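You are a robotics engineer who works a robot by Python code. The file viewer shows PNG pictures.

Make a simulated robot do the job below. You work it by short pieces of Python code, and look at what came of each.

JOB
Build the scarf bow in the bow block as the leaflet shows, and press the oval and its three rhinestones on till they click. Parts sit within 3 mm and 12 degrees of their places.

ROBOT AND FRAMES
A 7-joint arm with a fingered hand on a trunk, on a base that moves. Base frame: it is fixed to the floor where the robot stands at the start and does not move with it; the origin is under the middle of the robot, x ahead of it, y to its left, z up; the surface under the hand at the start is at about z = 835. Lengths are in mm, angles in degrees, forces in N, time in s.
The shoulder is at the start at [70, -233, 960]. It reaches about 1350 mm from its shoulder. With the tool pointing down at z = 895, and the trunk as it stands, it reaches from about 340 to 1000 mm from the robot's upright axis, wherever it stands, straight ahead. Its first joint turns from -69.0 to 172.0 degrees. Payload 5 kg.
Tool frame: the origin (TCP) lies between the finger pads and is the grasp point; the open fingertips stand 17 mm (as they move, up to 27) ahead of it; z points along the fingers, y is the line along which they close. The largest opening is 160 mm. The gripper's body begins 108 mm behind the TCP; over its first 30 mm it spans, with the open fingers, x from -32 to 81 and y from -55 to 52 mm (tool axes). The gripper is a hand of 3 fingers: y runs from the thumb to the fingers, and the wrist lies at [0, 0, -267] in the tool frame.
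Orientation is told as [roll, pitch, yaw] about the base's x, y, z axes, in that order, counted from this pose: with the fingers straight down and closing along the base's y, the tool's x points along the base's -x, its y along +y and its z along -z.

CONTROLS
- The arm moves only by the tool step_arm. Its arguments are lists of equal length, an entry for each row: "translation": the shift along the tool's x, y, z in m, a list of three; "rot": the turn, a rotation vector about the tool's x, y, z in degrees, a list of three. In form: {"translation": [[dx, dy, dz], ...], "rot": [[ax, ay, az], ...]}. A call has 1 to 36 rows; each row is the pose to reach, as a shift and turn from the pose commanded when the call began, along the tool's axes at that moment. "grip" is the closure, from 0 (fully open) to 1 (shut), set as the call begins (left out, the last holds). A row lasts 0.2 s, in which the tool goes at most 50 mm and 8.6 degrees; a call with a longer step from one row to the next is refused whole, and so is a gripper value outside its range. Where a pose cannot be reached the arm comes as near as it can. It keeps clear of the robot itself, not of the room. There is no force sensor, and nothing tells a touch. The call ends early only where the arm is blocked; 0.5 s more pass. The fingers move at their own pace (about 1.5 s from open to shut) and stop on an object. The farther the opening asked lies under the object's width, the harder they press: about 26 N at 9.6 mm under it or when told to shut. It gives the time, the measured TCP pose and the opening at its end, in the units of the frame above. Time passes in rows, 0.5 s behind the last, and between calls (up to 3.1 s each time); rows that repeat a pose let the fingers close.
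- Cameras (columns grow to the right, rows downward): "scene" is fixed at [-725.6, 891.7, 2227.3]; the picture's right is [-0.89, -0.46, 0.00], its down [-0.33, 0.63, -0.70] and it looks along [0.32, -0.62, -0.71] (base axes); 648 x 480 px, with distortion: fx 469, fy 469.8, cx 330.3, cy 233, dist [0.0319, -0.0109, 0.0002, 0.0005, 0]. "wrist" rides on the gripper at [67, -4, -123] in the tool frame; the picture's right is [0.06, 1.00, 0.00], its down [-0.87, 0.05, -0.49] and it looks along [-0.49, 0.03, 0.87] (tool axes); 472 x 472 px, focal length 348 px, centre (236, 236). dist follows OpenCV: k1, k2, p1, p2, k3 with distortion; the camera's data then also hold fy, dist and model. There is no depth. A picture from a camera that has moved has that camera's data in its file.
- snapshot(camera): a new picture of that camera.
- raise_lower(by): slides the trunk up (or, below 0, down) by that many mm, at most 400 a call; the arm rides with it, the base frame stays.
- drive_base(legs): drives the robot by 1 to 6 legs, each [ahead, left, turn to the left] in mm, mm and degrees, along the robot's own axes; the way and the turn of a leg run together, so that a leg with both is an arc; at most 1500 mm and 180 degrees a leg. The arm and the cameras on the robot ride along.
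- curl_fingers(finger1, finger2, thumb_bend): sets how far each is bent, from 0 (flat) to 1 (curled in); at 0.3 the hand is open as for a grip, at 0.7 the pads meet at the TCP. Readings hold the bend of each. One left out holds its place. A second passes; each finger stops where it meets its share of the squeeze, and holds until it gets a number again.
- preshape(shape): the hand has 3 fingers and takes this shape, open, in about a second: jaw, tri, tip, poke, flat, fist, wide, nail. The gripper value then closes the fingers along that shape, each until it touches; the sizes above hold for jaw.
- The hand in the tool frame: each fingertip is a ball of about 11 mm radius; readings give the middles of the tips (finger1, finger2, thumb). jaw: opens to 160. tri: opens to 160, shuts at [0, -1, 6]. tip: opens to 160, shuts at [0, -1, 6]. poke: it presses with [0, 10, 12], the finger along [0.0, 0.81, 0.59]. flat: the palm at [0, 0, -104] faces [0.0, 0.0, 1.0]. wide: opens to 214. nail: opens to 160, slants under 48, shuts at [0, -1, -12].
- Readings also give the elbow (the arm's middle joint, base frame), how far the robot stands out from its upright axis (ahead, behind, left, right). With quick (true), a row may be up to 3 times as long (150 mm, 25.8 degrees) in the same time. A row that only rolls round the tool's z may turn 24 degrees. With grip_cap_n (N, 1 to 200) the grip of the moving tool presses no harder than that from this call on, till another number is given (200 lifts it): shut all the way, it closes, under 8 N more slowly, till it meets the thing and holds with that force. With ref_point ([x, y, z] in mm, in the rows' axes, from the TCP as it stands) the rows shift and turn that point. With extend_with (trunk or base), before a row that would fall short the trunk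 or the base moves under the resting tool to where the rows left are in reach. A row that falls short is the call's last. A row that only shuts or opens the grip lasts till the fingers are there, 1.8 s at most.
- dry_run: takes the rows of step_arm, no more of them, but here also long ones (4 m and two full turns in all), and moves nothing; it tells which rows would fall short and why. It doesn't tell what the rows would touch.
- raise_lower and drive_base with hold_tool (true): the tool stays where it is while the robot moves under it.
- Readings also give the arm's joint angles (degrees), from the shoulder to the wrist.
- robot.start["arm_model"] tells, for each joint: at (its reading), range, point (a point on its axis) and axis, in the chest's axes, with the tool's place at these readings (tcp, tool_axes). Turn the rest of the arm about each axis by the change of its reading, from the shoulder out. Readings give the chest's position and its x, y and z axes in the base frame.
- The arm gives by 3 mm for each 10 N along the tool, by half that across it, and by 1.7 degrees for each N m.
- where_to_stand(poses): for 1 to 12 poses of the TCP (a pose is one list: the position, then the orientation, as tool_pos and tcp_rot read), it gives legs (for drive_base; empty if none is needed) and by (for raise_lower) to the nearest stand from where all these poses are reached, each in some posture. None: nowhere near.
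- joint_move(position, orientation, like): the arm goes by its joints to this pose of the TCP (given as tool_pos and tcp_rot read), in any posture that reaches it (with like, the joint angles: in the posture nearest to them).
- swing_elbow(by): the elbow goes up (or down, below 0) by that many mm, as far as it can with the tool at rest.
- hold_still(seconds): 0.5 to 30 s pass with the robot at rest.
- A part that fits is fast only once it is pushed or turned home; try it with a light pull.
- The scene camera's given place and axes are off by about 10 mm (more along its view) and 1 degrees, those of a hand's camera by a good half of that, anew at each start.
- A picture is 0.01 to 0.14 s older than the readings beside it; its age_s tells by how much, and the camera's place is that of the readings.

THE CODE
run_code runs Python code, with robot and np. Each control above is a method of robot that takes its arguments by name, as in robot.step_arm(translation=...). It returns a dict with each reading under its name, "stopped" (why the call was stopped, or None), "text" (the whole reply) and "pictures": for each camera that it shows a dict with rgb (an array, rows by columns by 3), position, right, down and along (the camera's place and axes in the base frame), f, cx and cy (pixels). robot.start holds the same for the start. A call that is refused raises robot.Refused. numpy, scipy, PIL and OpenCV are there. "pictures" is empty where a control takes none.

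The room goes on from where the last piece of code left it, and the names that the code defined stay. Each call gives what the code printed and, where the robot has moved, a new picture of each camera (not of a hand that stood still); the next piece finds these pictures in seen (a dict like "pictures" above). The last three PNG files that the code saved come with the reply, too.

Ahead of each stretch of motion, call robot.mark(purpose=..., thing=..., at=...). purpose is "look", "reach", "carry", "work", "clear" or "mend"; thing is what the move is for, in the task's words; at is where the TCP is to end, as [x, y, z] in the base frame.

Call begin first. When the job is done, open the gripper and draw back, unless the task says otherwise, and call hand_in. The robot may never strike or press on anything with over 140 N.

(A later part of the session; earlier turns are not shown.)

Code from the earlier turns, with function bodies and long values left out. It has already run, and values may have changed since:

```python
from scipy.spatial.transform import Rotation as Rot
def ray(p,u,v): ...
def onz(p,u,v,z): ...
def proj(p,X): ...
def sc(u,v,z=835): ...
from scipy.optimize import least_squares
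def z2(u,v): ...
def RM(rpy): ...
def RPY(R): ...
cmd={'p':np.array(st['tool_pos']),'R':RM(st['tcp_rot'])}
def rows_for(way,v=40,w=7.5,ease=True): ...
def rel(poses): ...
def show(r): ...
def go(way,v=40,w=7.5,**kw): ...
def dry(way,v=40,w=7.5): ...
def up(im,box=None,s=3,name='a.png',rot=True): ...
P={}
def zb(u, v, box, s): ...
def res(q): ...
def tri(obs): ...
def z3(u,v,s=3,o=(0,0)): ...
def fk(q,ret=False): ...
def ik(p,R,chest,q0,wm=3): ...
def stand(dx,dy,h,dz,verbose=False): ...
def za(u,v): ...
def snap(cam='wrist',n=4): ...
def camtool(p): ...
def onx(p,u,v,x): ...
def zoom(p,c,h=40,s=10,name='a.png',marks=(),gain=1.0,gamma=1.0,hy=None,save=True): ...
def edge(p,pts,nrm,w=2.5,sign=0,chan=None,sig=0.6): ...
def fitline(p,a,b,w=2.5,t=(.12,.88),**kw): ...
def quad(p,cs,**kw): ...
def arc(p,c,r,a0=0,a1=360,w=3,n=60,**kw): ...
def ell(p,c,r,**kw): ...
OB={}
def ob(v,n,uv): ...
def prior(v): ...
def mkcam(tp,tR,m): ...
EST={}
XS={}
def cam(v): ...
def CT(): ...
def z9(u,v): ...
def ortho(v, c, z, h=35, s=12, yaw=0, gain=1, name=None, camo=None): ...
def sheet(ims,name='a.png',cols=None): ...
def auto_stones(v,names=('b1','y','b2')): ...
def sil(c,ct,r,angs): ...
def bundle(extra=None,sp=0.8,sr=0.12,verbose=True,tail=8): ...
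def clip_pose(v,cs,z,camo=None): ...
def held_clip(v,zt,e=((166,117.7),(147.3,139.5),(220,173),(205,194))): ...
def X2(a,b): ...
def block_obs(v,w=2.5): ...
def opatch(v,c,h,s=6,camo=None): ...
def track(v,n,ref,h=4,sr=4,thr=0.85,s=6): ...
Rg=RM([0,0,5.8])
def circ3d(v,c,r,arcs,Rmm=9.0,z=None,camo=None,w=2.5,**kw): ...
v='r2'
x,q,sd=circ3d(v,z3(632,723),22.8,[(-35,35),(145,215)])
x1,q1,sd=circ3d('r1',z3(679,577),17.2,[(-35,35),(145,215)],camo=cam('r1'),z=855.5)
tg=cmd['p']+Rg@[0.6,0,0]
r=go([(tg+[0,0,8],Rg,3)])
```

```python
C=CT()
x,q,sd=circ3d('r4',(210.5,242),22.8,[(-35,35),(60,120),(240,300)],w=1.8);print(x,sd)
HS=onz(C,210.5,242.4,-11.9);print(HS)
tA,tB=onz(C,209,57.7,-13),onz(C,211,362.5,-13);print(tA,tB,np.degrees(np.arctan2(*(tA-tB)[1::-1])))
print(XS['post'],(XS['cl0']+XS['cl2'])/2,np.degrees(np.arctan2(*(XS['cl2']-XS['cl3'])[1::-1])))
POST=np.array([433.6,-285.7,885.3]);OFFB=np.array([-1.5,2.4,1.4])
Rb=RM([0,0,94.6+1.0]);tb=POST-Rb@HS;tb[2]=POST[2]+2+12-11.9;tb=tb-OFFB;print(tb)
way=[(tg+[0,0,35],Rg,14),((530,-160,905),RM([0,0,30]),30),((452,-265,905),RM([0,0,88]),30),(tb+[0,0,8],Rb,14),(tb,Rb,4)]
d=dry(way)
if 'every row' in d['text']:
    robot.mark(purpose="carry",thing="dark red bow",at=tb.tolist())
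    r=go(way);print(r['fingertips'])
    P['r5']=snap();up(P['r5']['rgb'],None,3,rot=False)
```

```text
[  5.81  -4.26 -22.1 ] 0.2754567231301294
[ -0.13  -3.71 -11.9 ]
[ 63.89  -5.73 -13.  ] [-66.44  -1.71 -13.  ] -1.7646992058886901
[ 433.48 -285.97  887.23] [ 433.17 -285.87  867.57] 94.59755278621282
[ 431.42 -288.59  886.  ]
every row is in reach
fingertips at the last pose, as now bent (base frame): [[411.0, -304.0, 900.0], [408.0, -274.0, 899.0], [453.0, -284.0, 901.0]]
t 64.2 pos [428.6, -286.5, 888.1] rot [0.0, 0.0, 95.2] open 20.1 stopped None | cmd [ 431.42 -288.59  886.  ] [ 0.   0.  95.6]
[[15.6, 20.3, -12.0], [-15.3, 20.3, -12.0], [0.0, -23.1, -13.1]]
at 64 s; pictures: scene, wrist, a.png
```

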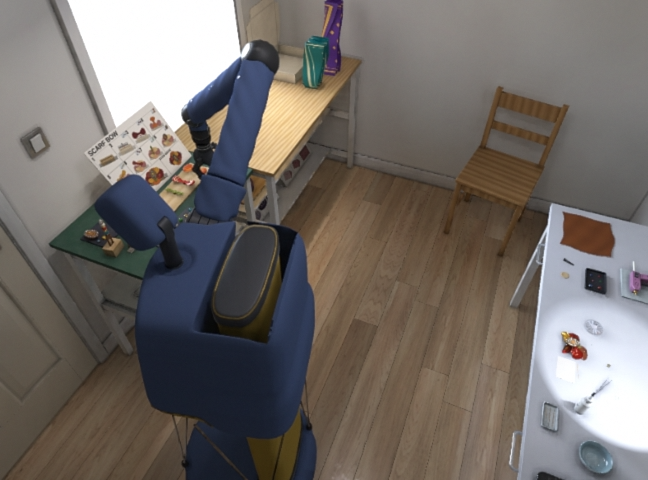

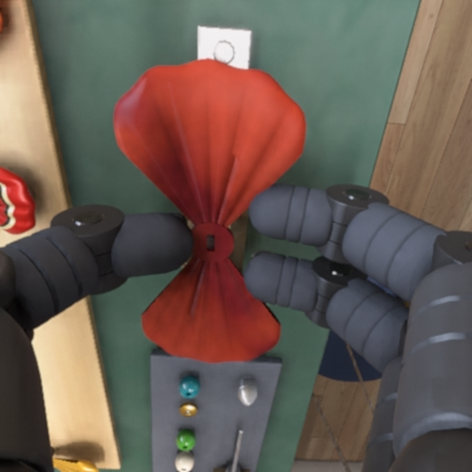

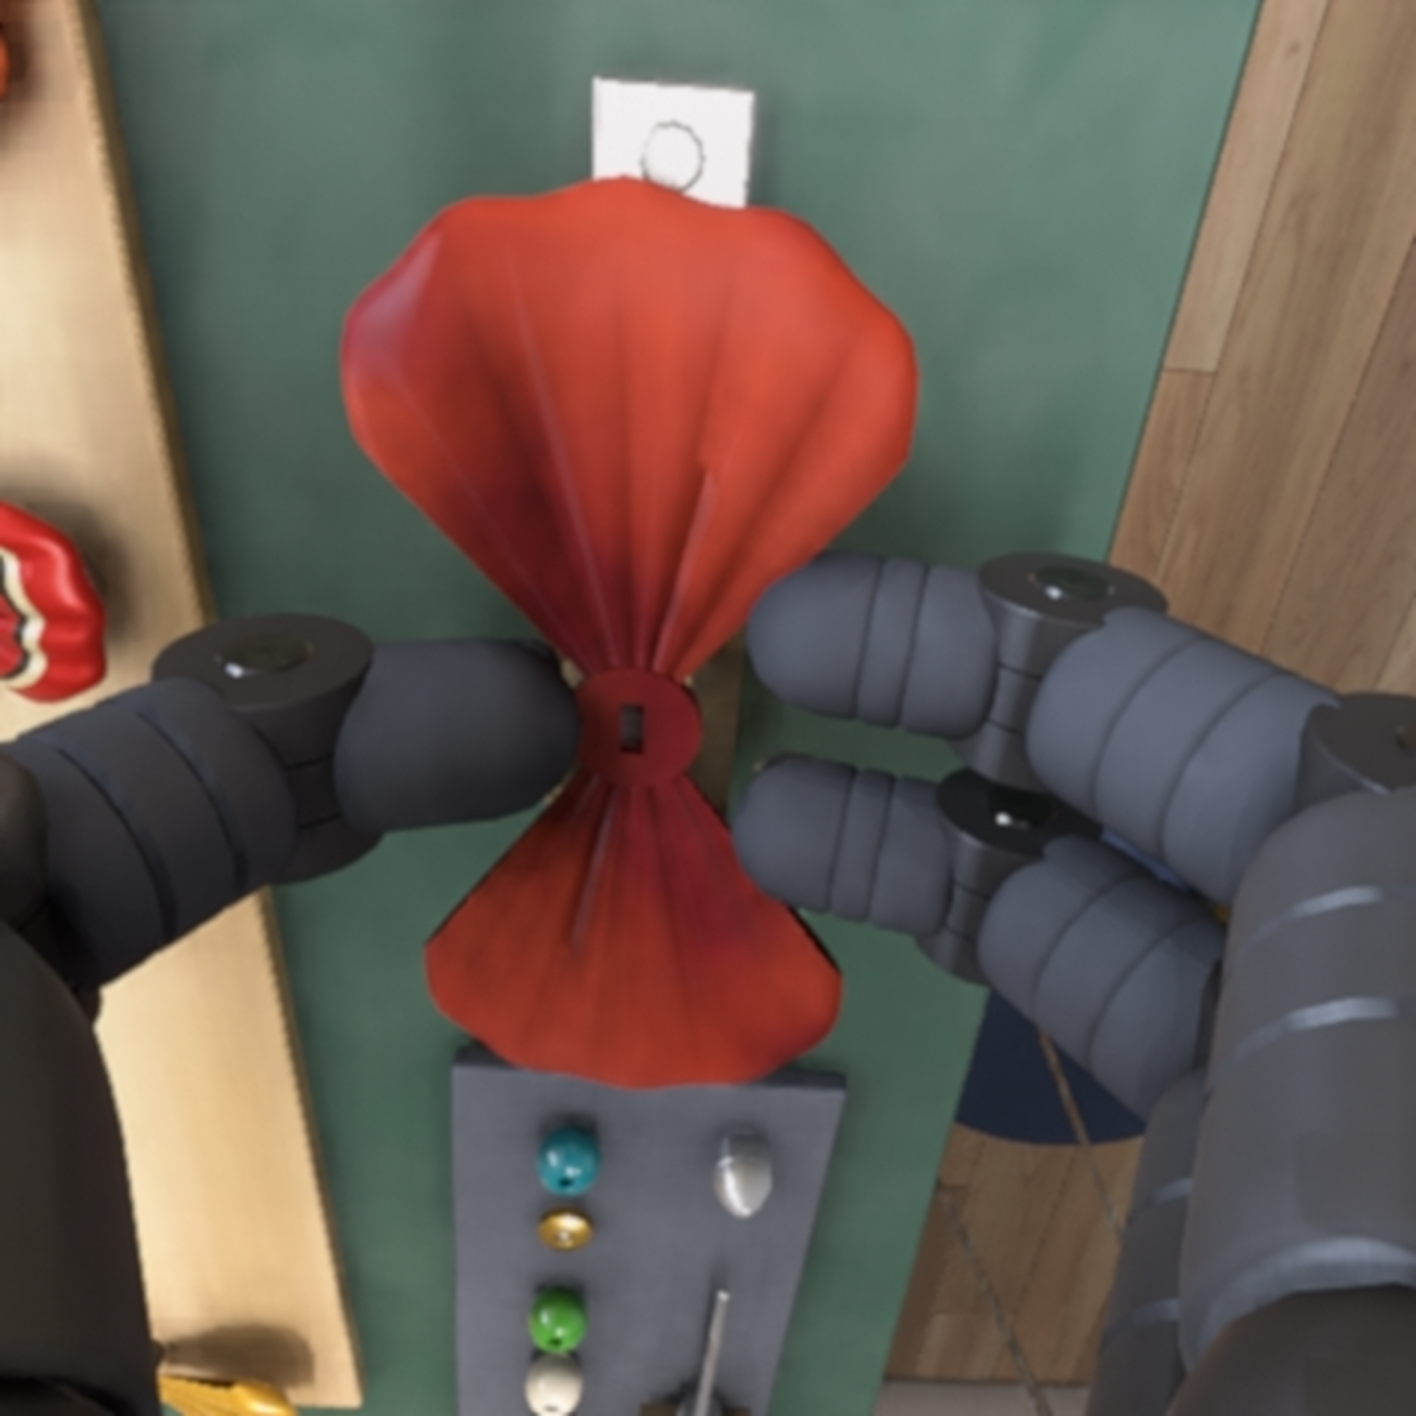

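```python
v='r5';p=P[v]
T1=fitline(p,z3(595,78),z3(753,91),w=1.5);T2=fitline(p,z3(753,91),z3(745,205),w=1.5);T3=fitline(p,z3(595,78),z3(594,178),w=1.5)
ob(v,'tab0',X2(T1,T2));ob(v,'tab1',X2(T1,T3))
for vv,c,r_ in [('r5',z3(568,1161),10.5),('b5',z3(1302,476),13.5),('blk1',z3(1083,393),10.5)]:
    ob(vv,'teal',ell(P[vv],c,r_,w=2.5,chan=[-1,.5,.5],sign=-1)[0])
ob('r5','gm1',z3(453,1064));ob('r5','gm2',z3(846,1089));ob('b5','gm1',z3(1134,578));ob('b5','gm2',z3(1337,80));ob('blk1','gm1',z3(983,502));ob('blk1','gm2',z3(1023,103))
bundle(tail=2)
for n in('tab0','tab1','teal','gm1','gm2','post','cl0','cl2','cl3','blk0','blk2'): print(n,XS[n])
tp,tR=EST[v]
POST=XS['post'].copy();print('post in tool',tR.T@(POST-tp),'slot',HS)
zoom(p,(215,240),40,12,marks=[proj(cam(v),POST)]+[proj(cam(v),XS['blk0']+(XS['blk1']-XS['blk0'])*t) for t in np.linspace(0,1,20)],gain=2);
```

```text
mount [ 2.57  4.4  -5.1  -0.05  0.39  0.21 -0.01] +- [0.37 0.39 0.47 0.1  0.1  0.07 0.1 ] cost 85.4
tabc [816.91 263.   833.01] max err 1.2 hi
r2 est-cmd [-1.    1.55  0.76] [-0.25 -0.05 -0.08]
r5 est-cmd [-1.84  3.08  2.7 ] [ 0.01 -0.05 -0.36]
tab0 [ 427.6  -358.85  838.87]
tab1 [ 451.09 -356.94  839.38]
teal [ 433.63 -133.44  851.99]
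gm1 [ 463.82 -151.58  842.31]
gm2 [ 369.39 -156.17  841.82]
post [ 433.32 -286.14  887.67]
cl0 [ 430.11 -326.36  868.6 ]
cl2 [ 435.9  -245.72  867.62]
cl3 [ 442.26 -325.39  868.38]
blk0 [ 421.39 -337.44  866.18]
blk2 [ 445.64 -234.79  864.52]
post in tool [ 0.96 -3.66  1.03] slot [ -0.13  -3.71 -11.9 ]
a.png origin (175, 200) scale 12
at 64 s; pictures: a.png
```

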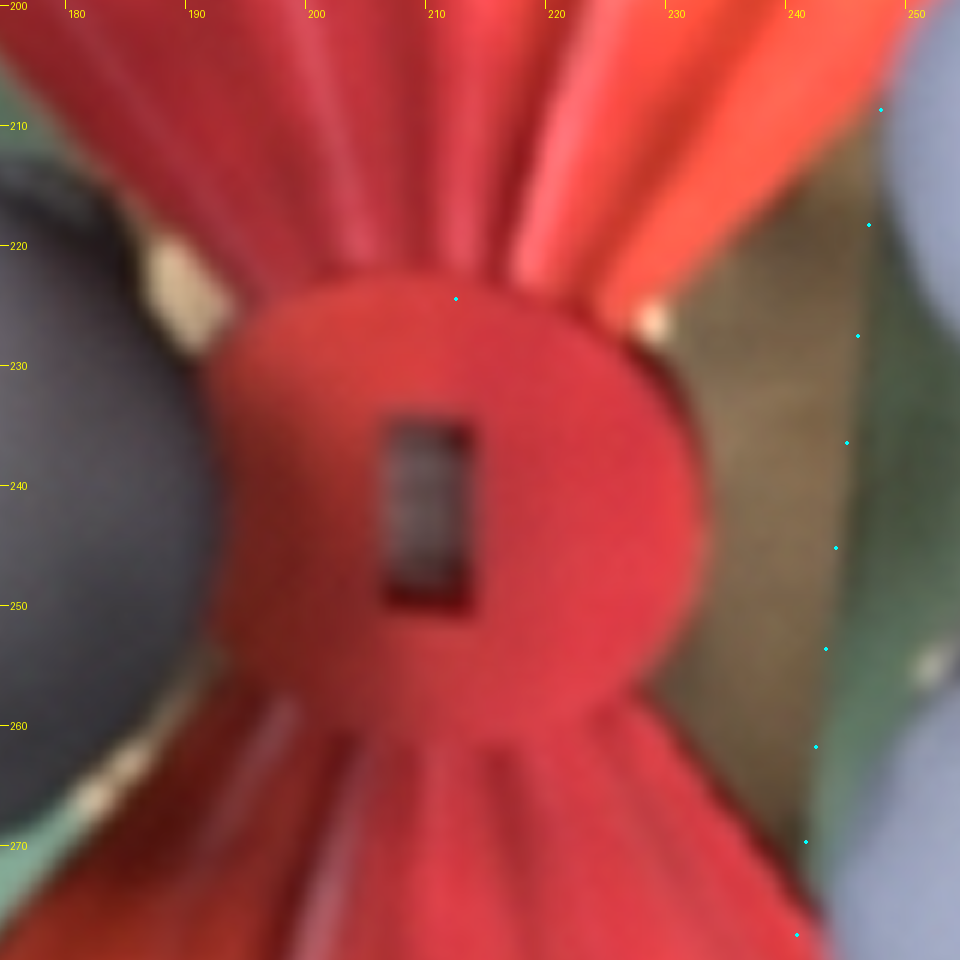

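```python
def align(v,HSl,target,yaw_tool,gap_pt_z):
    """command pose that brings the tool point HSl over target, at height gap_pt_z, with real tool yaw yaw_tool"""
    tp,tR=EST[v];cp,cR=P[v]['cmd']
    dy=yaw_tool-RPY(tR)[2];Rz=Rot.from_euler('z',dy,degrees=True).as_matrix()
    want=np.array([target[0],target[1],gap_pt_z])-Rz@tR@HSl
    return cp+(want-tp),Rz@cR
tb,Rb=align('r5',HS,POST,92.9,POST[2]+2+2.0);print(tb,RPY(Rb))
robot.mark(purpose="carry",thing="dark red bow",at=tb.tolist())
r=go([(tb+[0,0,3],Rb,4),(tb,Rb,1.5)])
v='r6';P[v]=snap()
for n in('tab0','tab1'): track(v,n,'r5',h=4,sr=3)
for n in('gm1','gm2','teal'): track(v,n,'r5',h=8,sr=3)
bundle(tail=2)
tp,tR=EST[v];POST=XS['post'].copy();print('post in tool',tR.T@(POST-tp),'slot',HS)
zoom(P[v],(212,240),30,16,marks=[proj(cam(v),POST)],gain=2.5);
```

```text
[ 431.47 -289.53  877.07] [ 0.    0.   93.26]
t 65.2 pos [429.6, -288.0, 879.4] rot [0.1, 0.0, 93.2] open 19.2 stopped None | cmd [ 431.47 -289.53  877.07] [ 0.    0.   93.26]
   tab0 [ 0.12 -0.75] 1.0
   tab1 [ 0.12 -0.79] 1.0
   gm1 [-0.12 -0.15] 0.98
   gm2 [-0.31  0.03] 0.98
   teal [-0.16 -0.35] 0.98
mount [ 2.53  4.37 -5.09 -0.04  0.38  0.21 -0.  ] +- [0.37 0.39 0.46 0.1  0.1  0.07 0.1 ] cost 86.9
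tabc [816.91 262.96 832.93] max err 1.2 hi
r5 est-cmd [-1.82  2.92  2.81] [ 0.01 -0.02 -0.35]
r6 est-cmd [-2.13  2.92  2.56] [-0.06  0.03 -0.1 ]
post in tool [-0.14 -4.04 -8.02] slot [ -0.13  -3.71 -11.9 ]
a.png origin (182, 210) scale 16
at 65 s; pictures: scene, wrist, a.png
```

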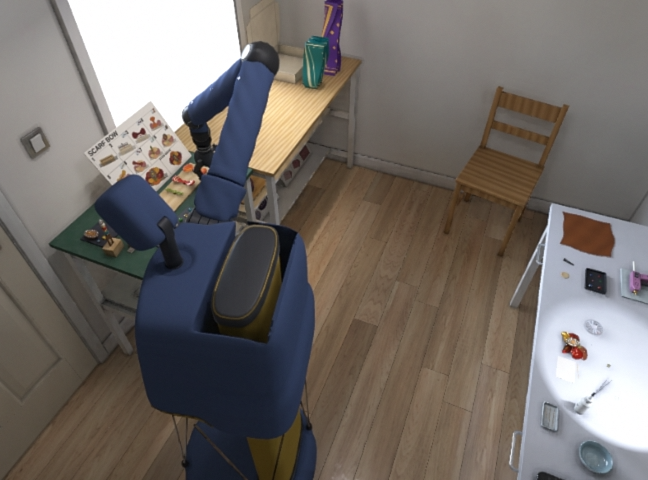

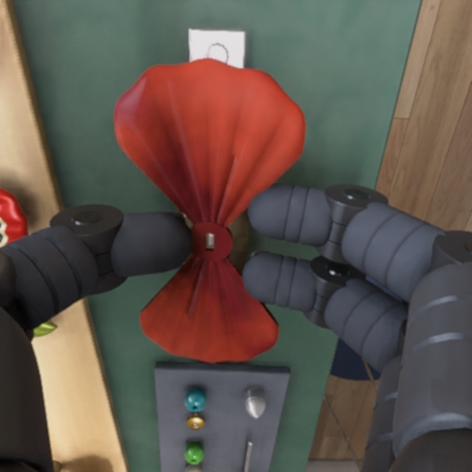

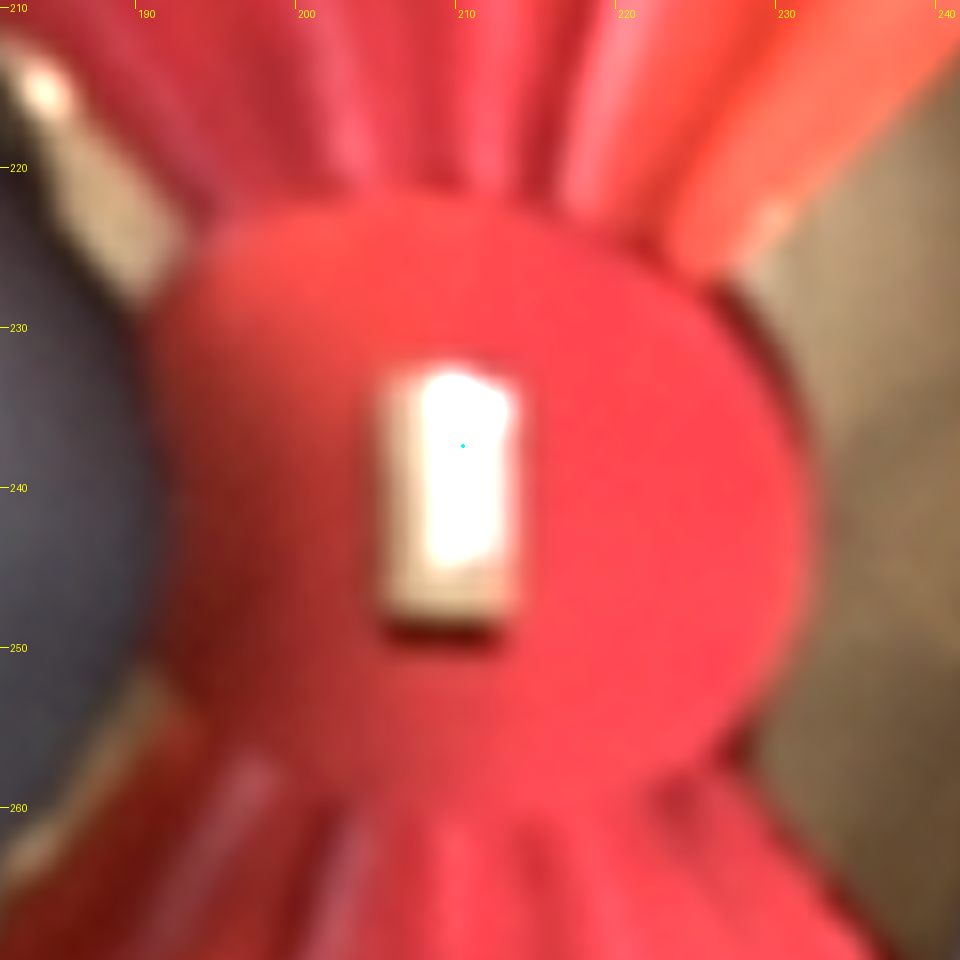

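```python
tb=cmd['p'].copy();Rb=cmd['R']
robot.mark(purpose="carry",thing="dark red bow",at=(tb-[0,0,13.5]).tolist())
r=go([(tb-[0,0,6],Rb,1.5),(tb-[0,0,13.5],Rb,2.5)]);print(r['fingertips'],r['chest axes'])
v='r7';P[v]=snap();zoom(P[v],(215,230),110,4,hy=140,gain=1.3);
```

```text
t 66.8 pos [428.9, -289.2, 867.2] rot [0.0, 0.0, 93.2] open 17.3 stopped None | cmd [ 431.47 -289.53  863.57] [ 0.    0.   93.26]
[[15.0, 17.9, -13.3], [-14.9, 17.8, -12.2], [0.4, -21.4, -12.1]] [[0.9491, 0.3148, -0.001], [-0.3148, 0.9491, 0.0063], [0.003, -0.0057, 1.0]]
a.png origin (105, 90) scale 4
at 67 s; pictures: scene, wrist, a.png
```

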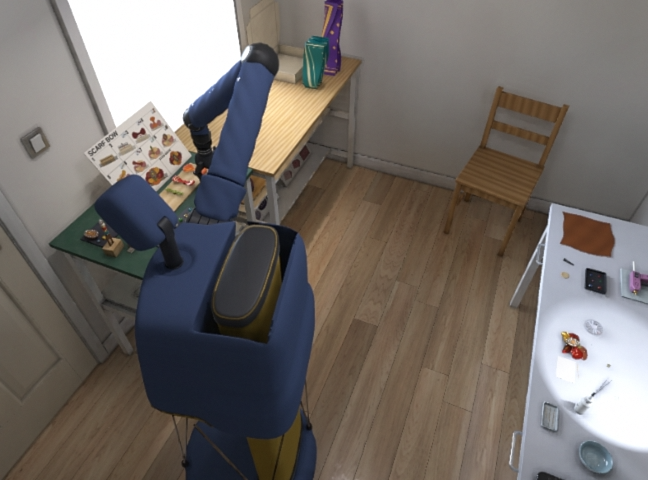

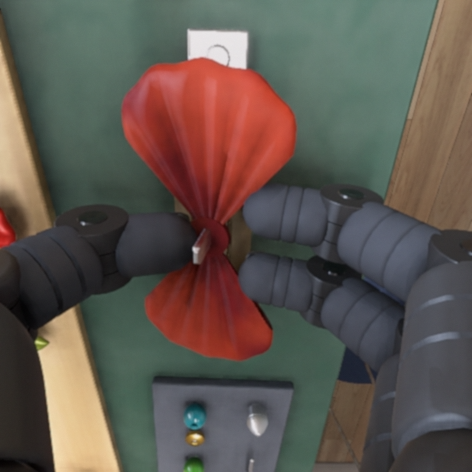

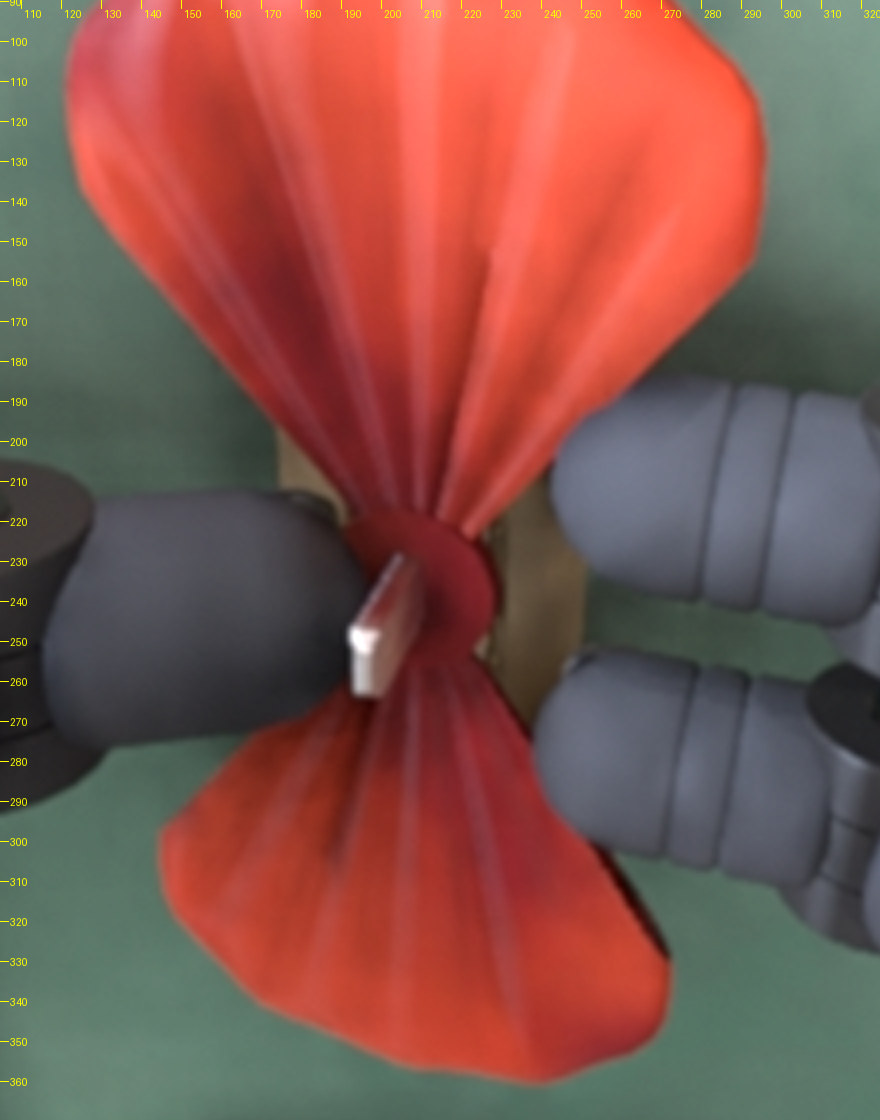

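```python
robot.mark(purpose="clear",thing="dark red bow",at=cmd['p'].tolist())
r=go([(cmd['p'],Rb)],grip=0.76);print(r['fingertips'])
v='r8';P[v]=snap();zoom(P[v],(215,210),120,4,hy=170,gain=1.3);
```

```text
t 68.3 pos [428.9, -288.5, 864.2] rot [0.1, 0.0, 93.2] open 35.5 stopped None | cmd [ 431.47 -289.53  863.57] [ 0.    0.   93.26]
[[15.8, 28.8, -12.0], [-14.9, 29.1, -11.6], [0.4, -31.5, -13.3]]
a.png origin (95, 40) scale 4
at 68 s; pictures: scene, wrist, a.png
```

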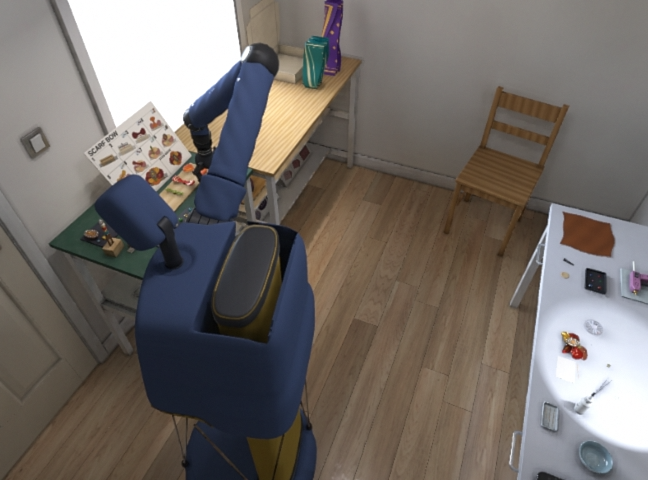

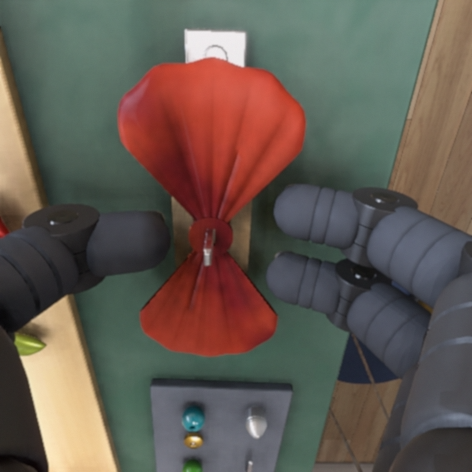

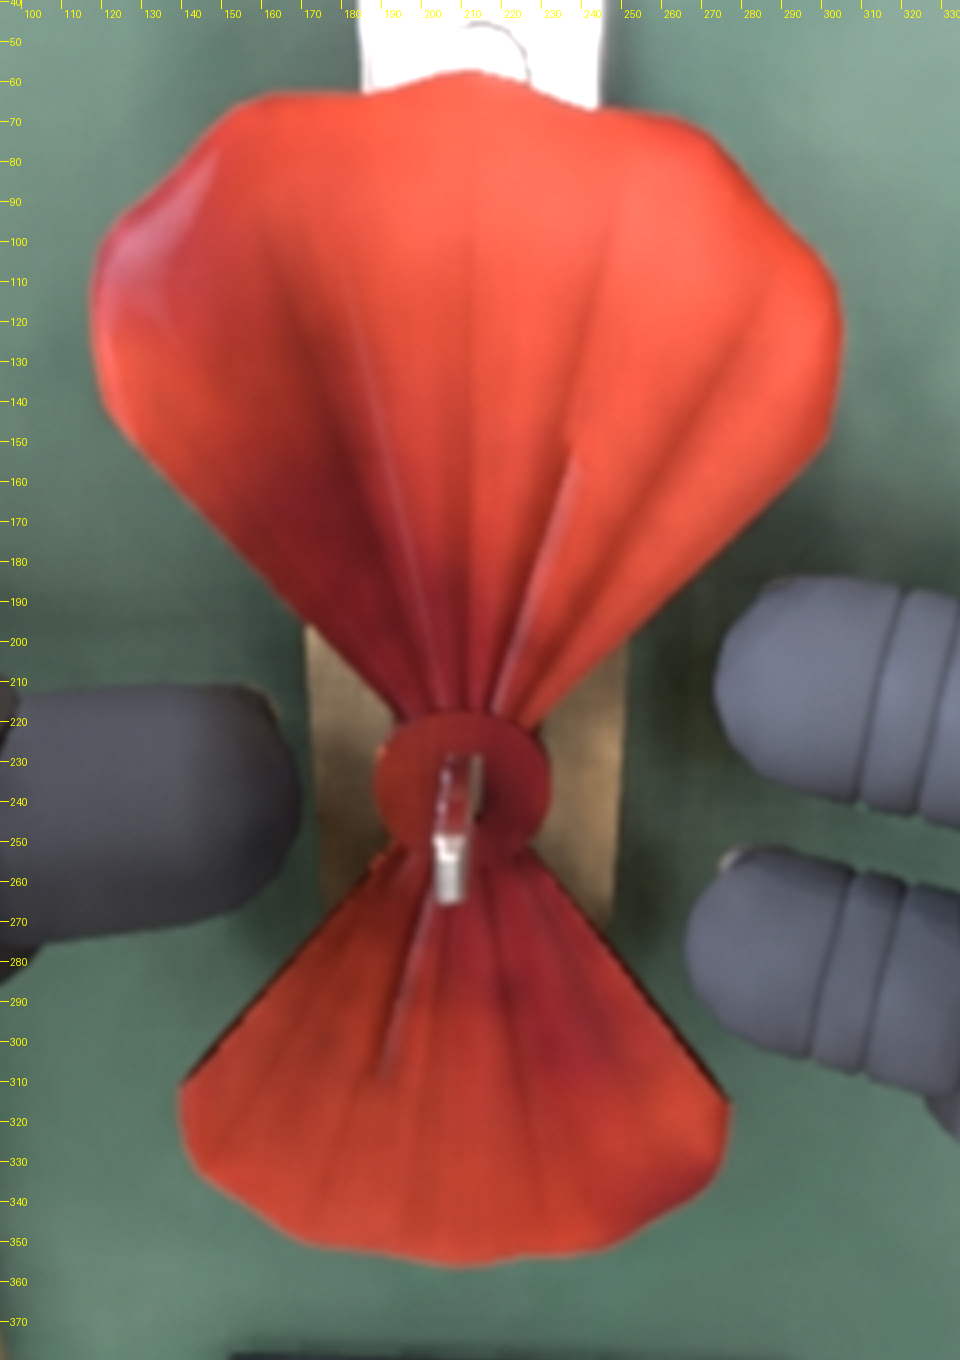

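```python
v='r8'
for n in('tab0','tab1'): track(v,n,'r6',h=4,sr=3)
for n in('gm1','gm2','teal'): track(v,n,'r6',h=8,sr=3)
ob(v,'post2',(207,258.5));
bundle(tail=1)
POST=XS['post'].copy();c=cam(v)
def on_axis(c,uv,xy):
    o,d=ray(c,*uv);t=(np.array(xy[:2])-o[:2])@d[:2]/(d[:2]@d[:2]);return o+t*d
x,q,sd=circ3d(v,(210.3,236.5),22,[(-35,35),(145,215),(250,290)],camo=c,w=2);print('circle',x,sd)
print(POST,'hub',on_axis(c,(210.3,236.5),POST),'posttop',on_axis(c,(207,258.3),POST),XS['cl0'])
zoom(P[v],(210,243),30,16,marks=[proj(c,POST),proj(c,POST-[0,0,19.3]),proj(c,POST-[0,0,17.3]),*q],gain=1.6);
```

```text
tab0 [-0.13 -0.78] 1.0
   tab1 [-0.29 -0.7 ] 1.0
   gm1 [-0.42 -2.53] 0.99
   gm2 [ 0.47 -2.43] 0.99
   teal [-0.1  -1.94] 0.98
mount [ 2.54  4.36 -5.09 -0.04  0.38  0.21 -0.  ] +- [0.36 0.39 0.46 0.1  0.1  0.07 0.1 ] cost 89.4
tabc [816.91 262.92 832.95] max err 1.2 hi
r8 est-cmd [-2.15  2.24  1.9 ] [-0.    0.06 -0.07]
circle [ 433.45 -287.47  873.44] 0.28048980775562826
[ 433.37 -286.32  887.52] hub [ 433.49 -286.32  871.74] posttop [ 433.82 -286.33  887.8 ] [ 430.17 -326.59  868.4 ]
a.png origin (180, 213) scale 16
at 68 s; pictures: a.png
```

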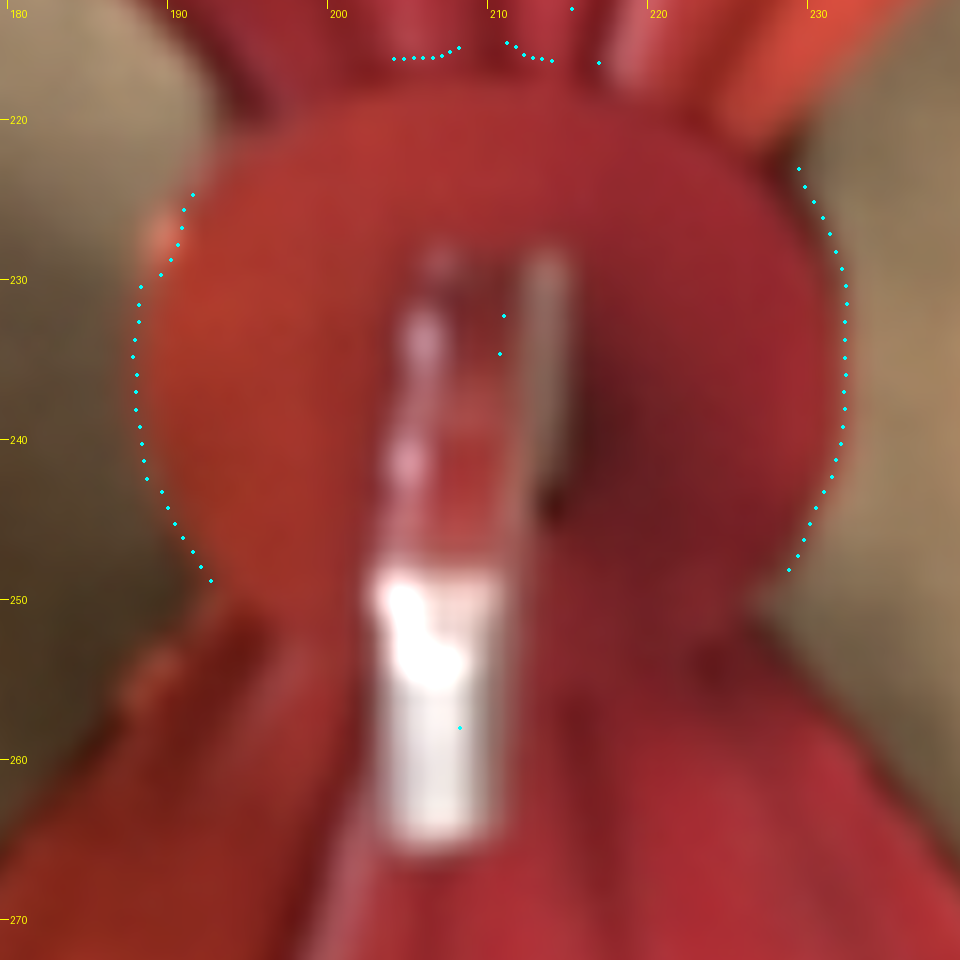

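```python
OFFM=np.array([-1.3,2.0,1.3])
robot.mark(purpose="clear",thing="dark red bow",at=(cmd['p']+[0,0,35]).tolist())
Rg=RM([0,0,5.0]);t1=XS['ohub']-Rg@[0,-3.3,0];t1[2]=880;t1=t1-OFFM
way=[(cmd['p']+[0,0,33],Rb,17),((470,-305,910),RM([0,0,65]),30),(t1+[-12,4,18],RM([0,0,10]),30),(t1,Rg,10)]
d=dry(way)
if 'every row' in d['text']:
    robot.mark(purpose="reach",thing="orange bow",at=t1.tolist())
    r=go(way);print(r['fingertips'])
    P['o1']=snap();up(P['o1']['rgb'],None,3,rot=False)
```

```text
every row is in reach
fingertips at the last pose, as now bent (base frame): [[564.0, -323.0, 893.0], [594.0, -320.0, 892.0], [584.0, -382.0, 894.0]]
t 72.3 pos [580.1, -349.5, 880.4] rot [-0.1, 0.1, 4.9] open 35.5 stopped None | cmd [ 582.74 -352.08  878.7 ] [0. 0. 5.]
[[15.8, 28.8, -12.0], [-14.9, 29.1, -11.6], [0.4, -31.5, -13.3]]
at 72 s; pictures: scene, wrist, a.png
```

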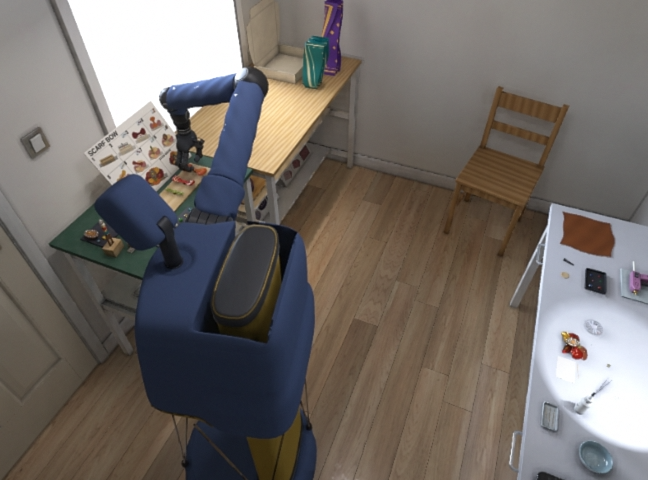

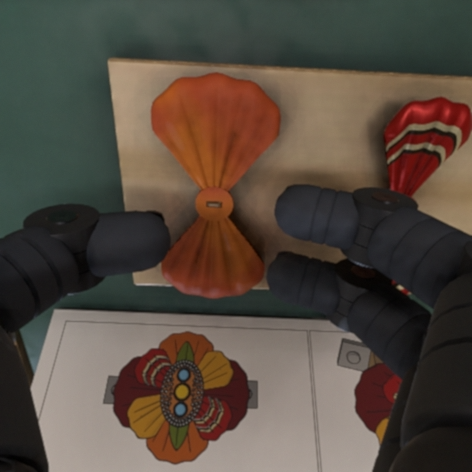

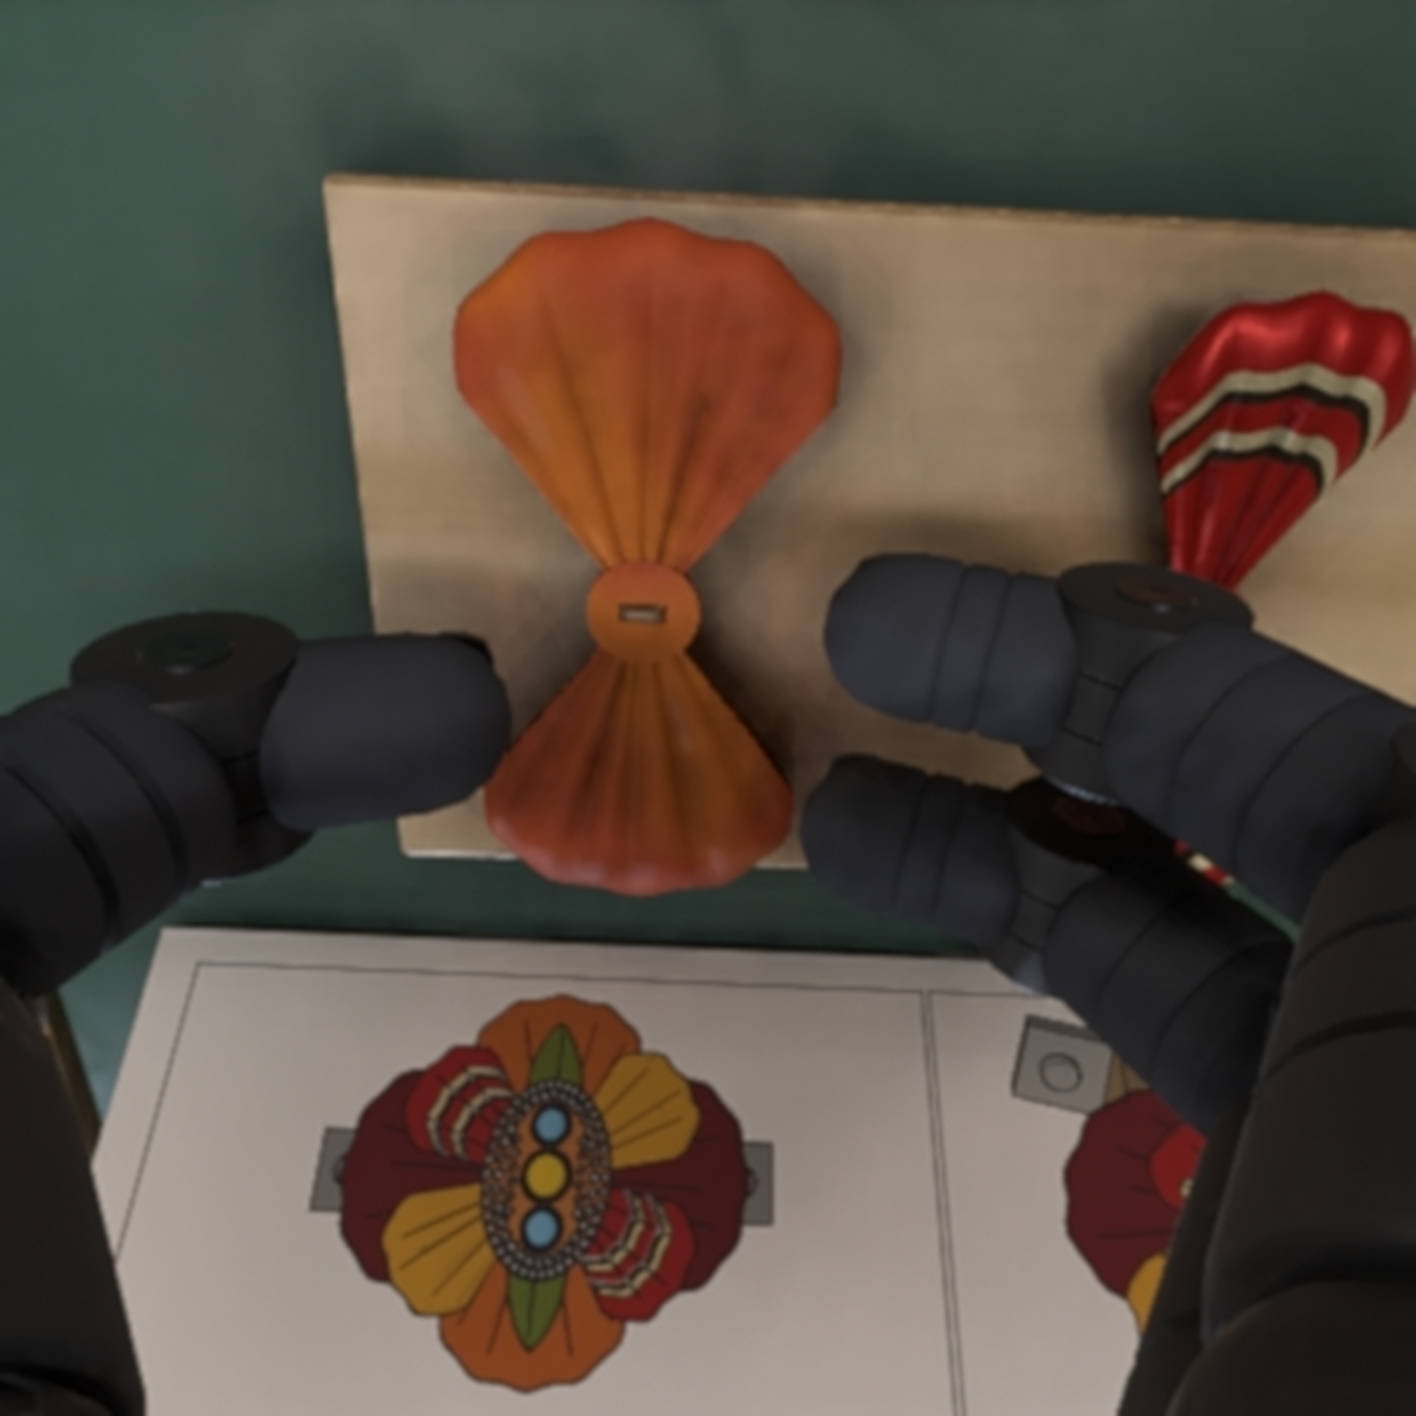

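```python
v='o1'
ob(v,'ohub',z3(642,613));ob(v,'leafBR',z3(163,927));ob(v,'woodc',z3(403,853));ob(v,'grid1',z3(927,992));ob('b5','grid1',z3(423,1111))
bundle(tail=1);c=cam(v)
for n in('ohub','woodc','leafBR'): print(n,XS[n])
def hubfit(v,c0,r0,camo=None,arcs=((-40,40),(140,220)),z=None):
    x,q,sd=circ3d(v,c0,r0,arcs,camo=camo,w=2.2,z=z);return x,sd
print(hubfit(v,z3(643,612),19,c))
hub=XS['ohub'].copy();tA,tB=onz(c,*z3(648,217),hub[2]+1),onz(c,*z3(641,897),hub[2]+1);yw=np.degrees(np.arctan2(*(tB-tA)[1::-1]));print(yw,(tA+tB)/2)
tg,Rg=align(v,np.array([0,-3.0,-13.3]),hub,yw,hub[2]);print(tg,RPY(Rg))
assert np.linalg.norm(tg[:2]-cmd['p'][:2])<5 and 836<tg[2]<845
robot.mark(purpose="reach",thing="orange bow",at=tg.tolist())
r=go([(tg+[0,0,18],Rg,12),(tg+[0,0,4],Rg,7),(tg,Rg,2)])
P['o2']=snap();zoom(P['o2'],(215,230),110,4,hy=140,gain=1.3);print(r['fingertips'],r['chest axes'])
```

```text
mount [ 2.53  4.43 -5.04 -0.05  0.38  0.23 -0.01] +- [0.36 0.37 0.45 0.1  0.09 0.06 0.1 ] cost 94.3
tabc [817.03 262.96 832.94] max err 1.2 hi
o1 est-cmd [-1.42  2.09  1.82] [-0.14  0.09 -0.11]
ohub [ 582.76 -354.18  854.38]
woodc [ 647.65 -395.25  841.15]
leafBR [ 672.93 -444.22  842.25]
(array([ 581.58, -354.16,  857.18]), np.float64(0.043060238047761))
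6.113103144957395 [ 582.52 -353.9   855.38]
[ 583.84 -353.32  839.25] [0.   0.   6.22]
t 73.6 pos [582.2, -350.5, 842.8] rot [-0.2, -0.3, 6.1] open 35.5 stopped None | cmd [ 583.84 -353.32  839.25] [0.   0.   6.22]
a.png origin (105, 90) scale 4
[[15.8, 28.8, -12.0], [-15.4, 28.5, -12.1], [0.4, -31.5, -13.3]] [[0.9491, 0.3148, -0.0017], [-0.3148, 0.9491, 0.007], [0.0039, -0.0061, 1.0]]
at 74 s; pictures: scene, wrist, a.png
```

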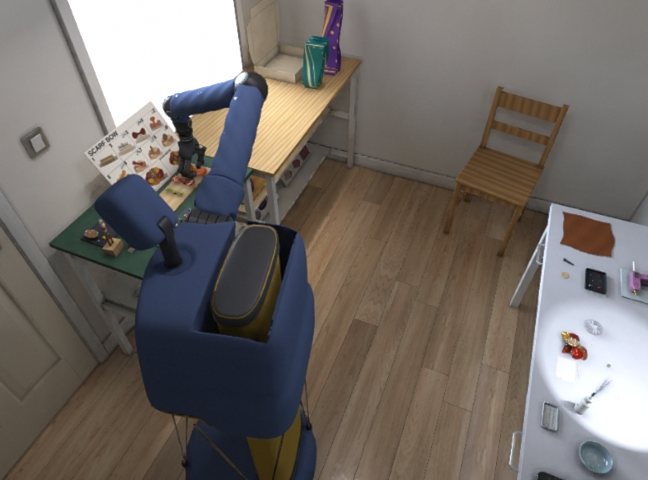

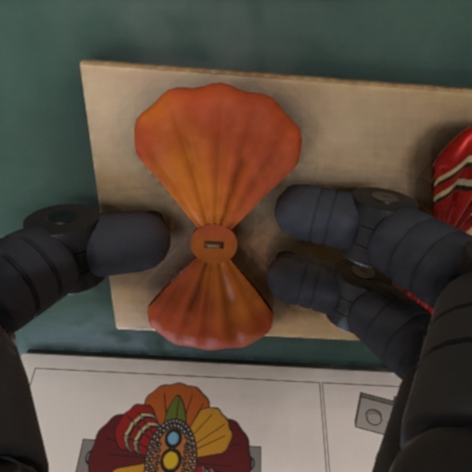

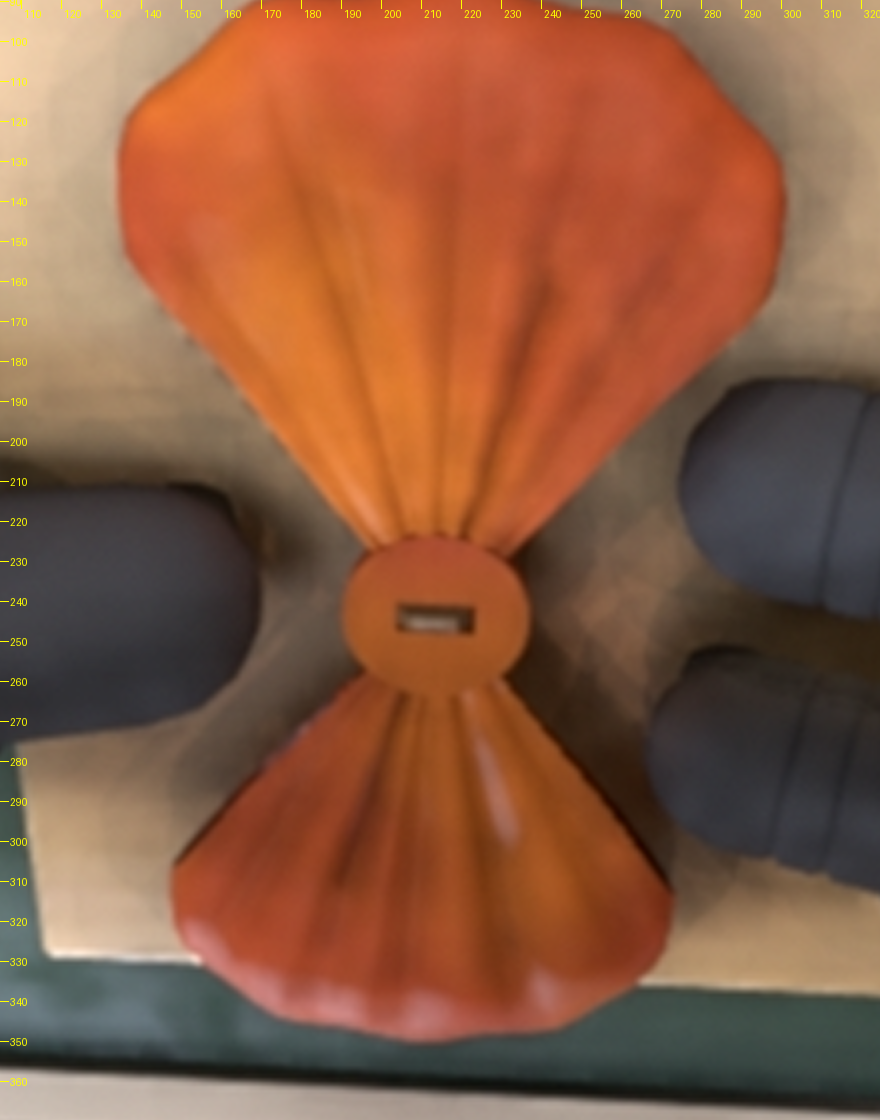

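```python
v='o2';ob(v,'ohub',(213.5,244.2))
for n in('leafBR','woodc','grid1'): track(v,n,'o1',h=4,sr=4,thr=.7)
ob('o1','woodn',z3(324,182));
XS['woodn']=onz(cam('o1'),*OB['woodn']['o1'],842.5);track(v,'woodn','o1',h=4,sr=4)
bundle(tail=2)
print('hub in tool',EST[v][1].T@(XS['ohub']-EST[v][0]),XS['ohub'],XS['woodc'],XS['woodn'])
print(hubfit(v,(213.5,243.5),23.4))
zoom(P[v],(213,243),30,16,gain=1.6);
```

```text
leafBR [0.32 0.98] 0.86
   woodc [0.48 0.74] 0.99
   grid1 [0.23 1.27] 0.95
   woodn [-0.    0.72] 0.99
mount [ 2.53  4.38 -5.02 -0.06  0.39  0.23 -0.01] +- [0.35 0.36 0.45 0.09 0.08 0.06 0.1 ] cost 96.4
tabc [817.02 262.94 832.96] max err 1.2 hi
o1 est-cmd [-1.49  2.26  1.95] [-0.12  0.1  -0.09]
o2 est-cmd [-2.19  1.8   3.39] [-0.2  -0.3  -0.13]
hub in tool [ -0.76  -2.62 -12.05] [ 582.63 -354.    854.71] [ 647.65 -395.22  841.24] [ 528.07 -406.81  841.67]
(array([  0.09,  -2.55, -13.6 ]), np.float64(0.04513853359746747))
a.png origin (183, 213) scale 16
at 74 s; pictures: a.png
```

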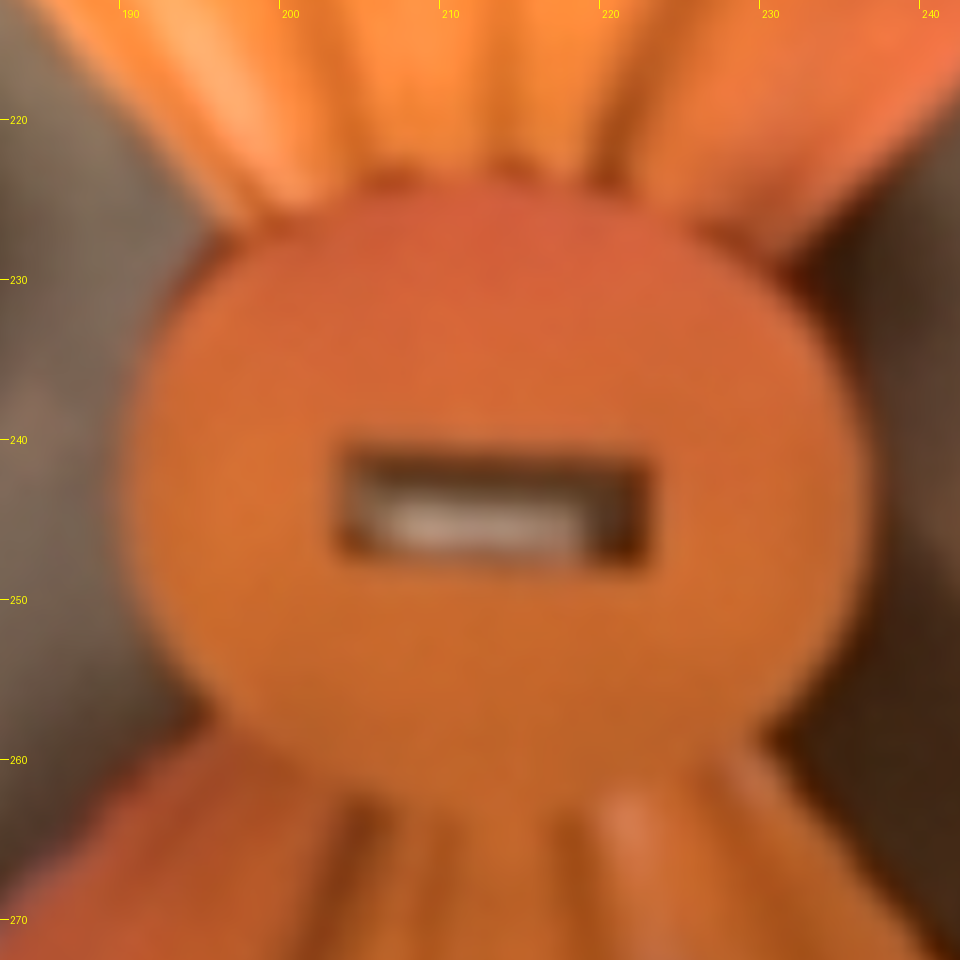

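```python
tg=cmd['p']+Rg@[-0.6,0,0]+[0,0,1.7]
r=go([(tg,Rg),(tg,Rg)])
r=go([(tg,Rg)],grip=1,grip_cap_n=2.5);print(r['fingertips'])
P['o3']=snap()
zoom(P['o3'],(215,230),110,4,hy=140,gain=1.3);
```

```text
t 74.1 pos [582.1, -350.8, 842.1] rot [-0.1, -0.3, 6.2] open 38.2 stopped None | cmd [ 584.44 -353.25  840.95] [0.   0.   6.22]
t 75.5 pos [582.0, -350.8, 842.3] rot [-0.1, -0.3, 6.2] open 21.6 stopped None | cmd [ 584.44 -353.25  840.95] [0.   0.   6.22]
[[14.8, 20.6, -12.3], [-14.5, 20.7, -12.5], [-0.2, -24.1, -13.2]]
a.png origin (105, 90) scale 4
at 76 s; pictures: scene, wrist, a.png
```

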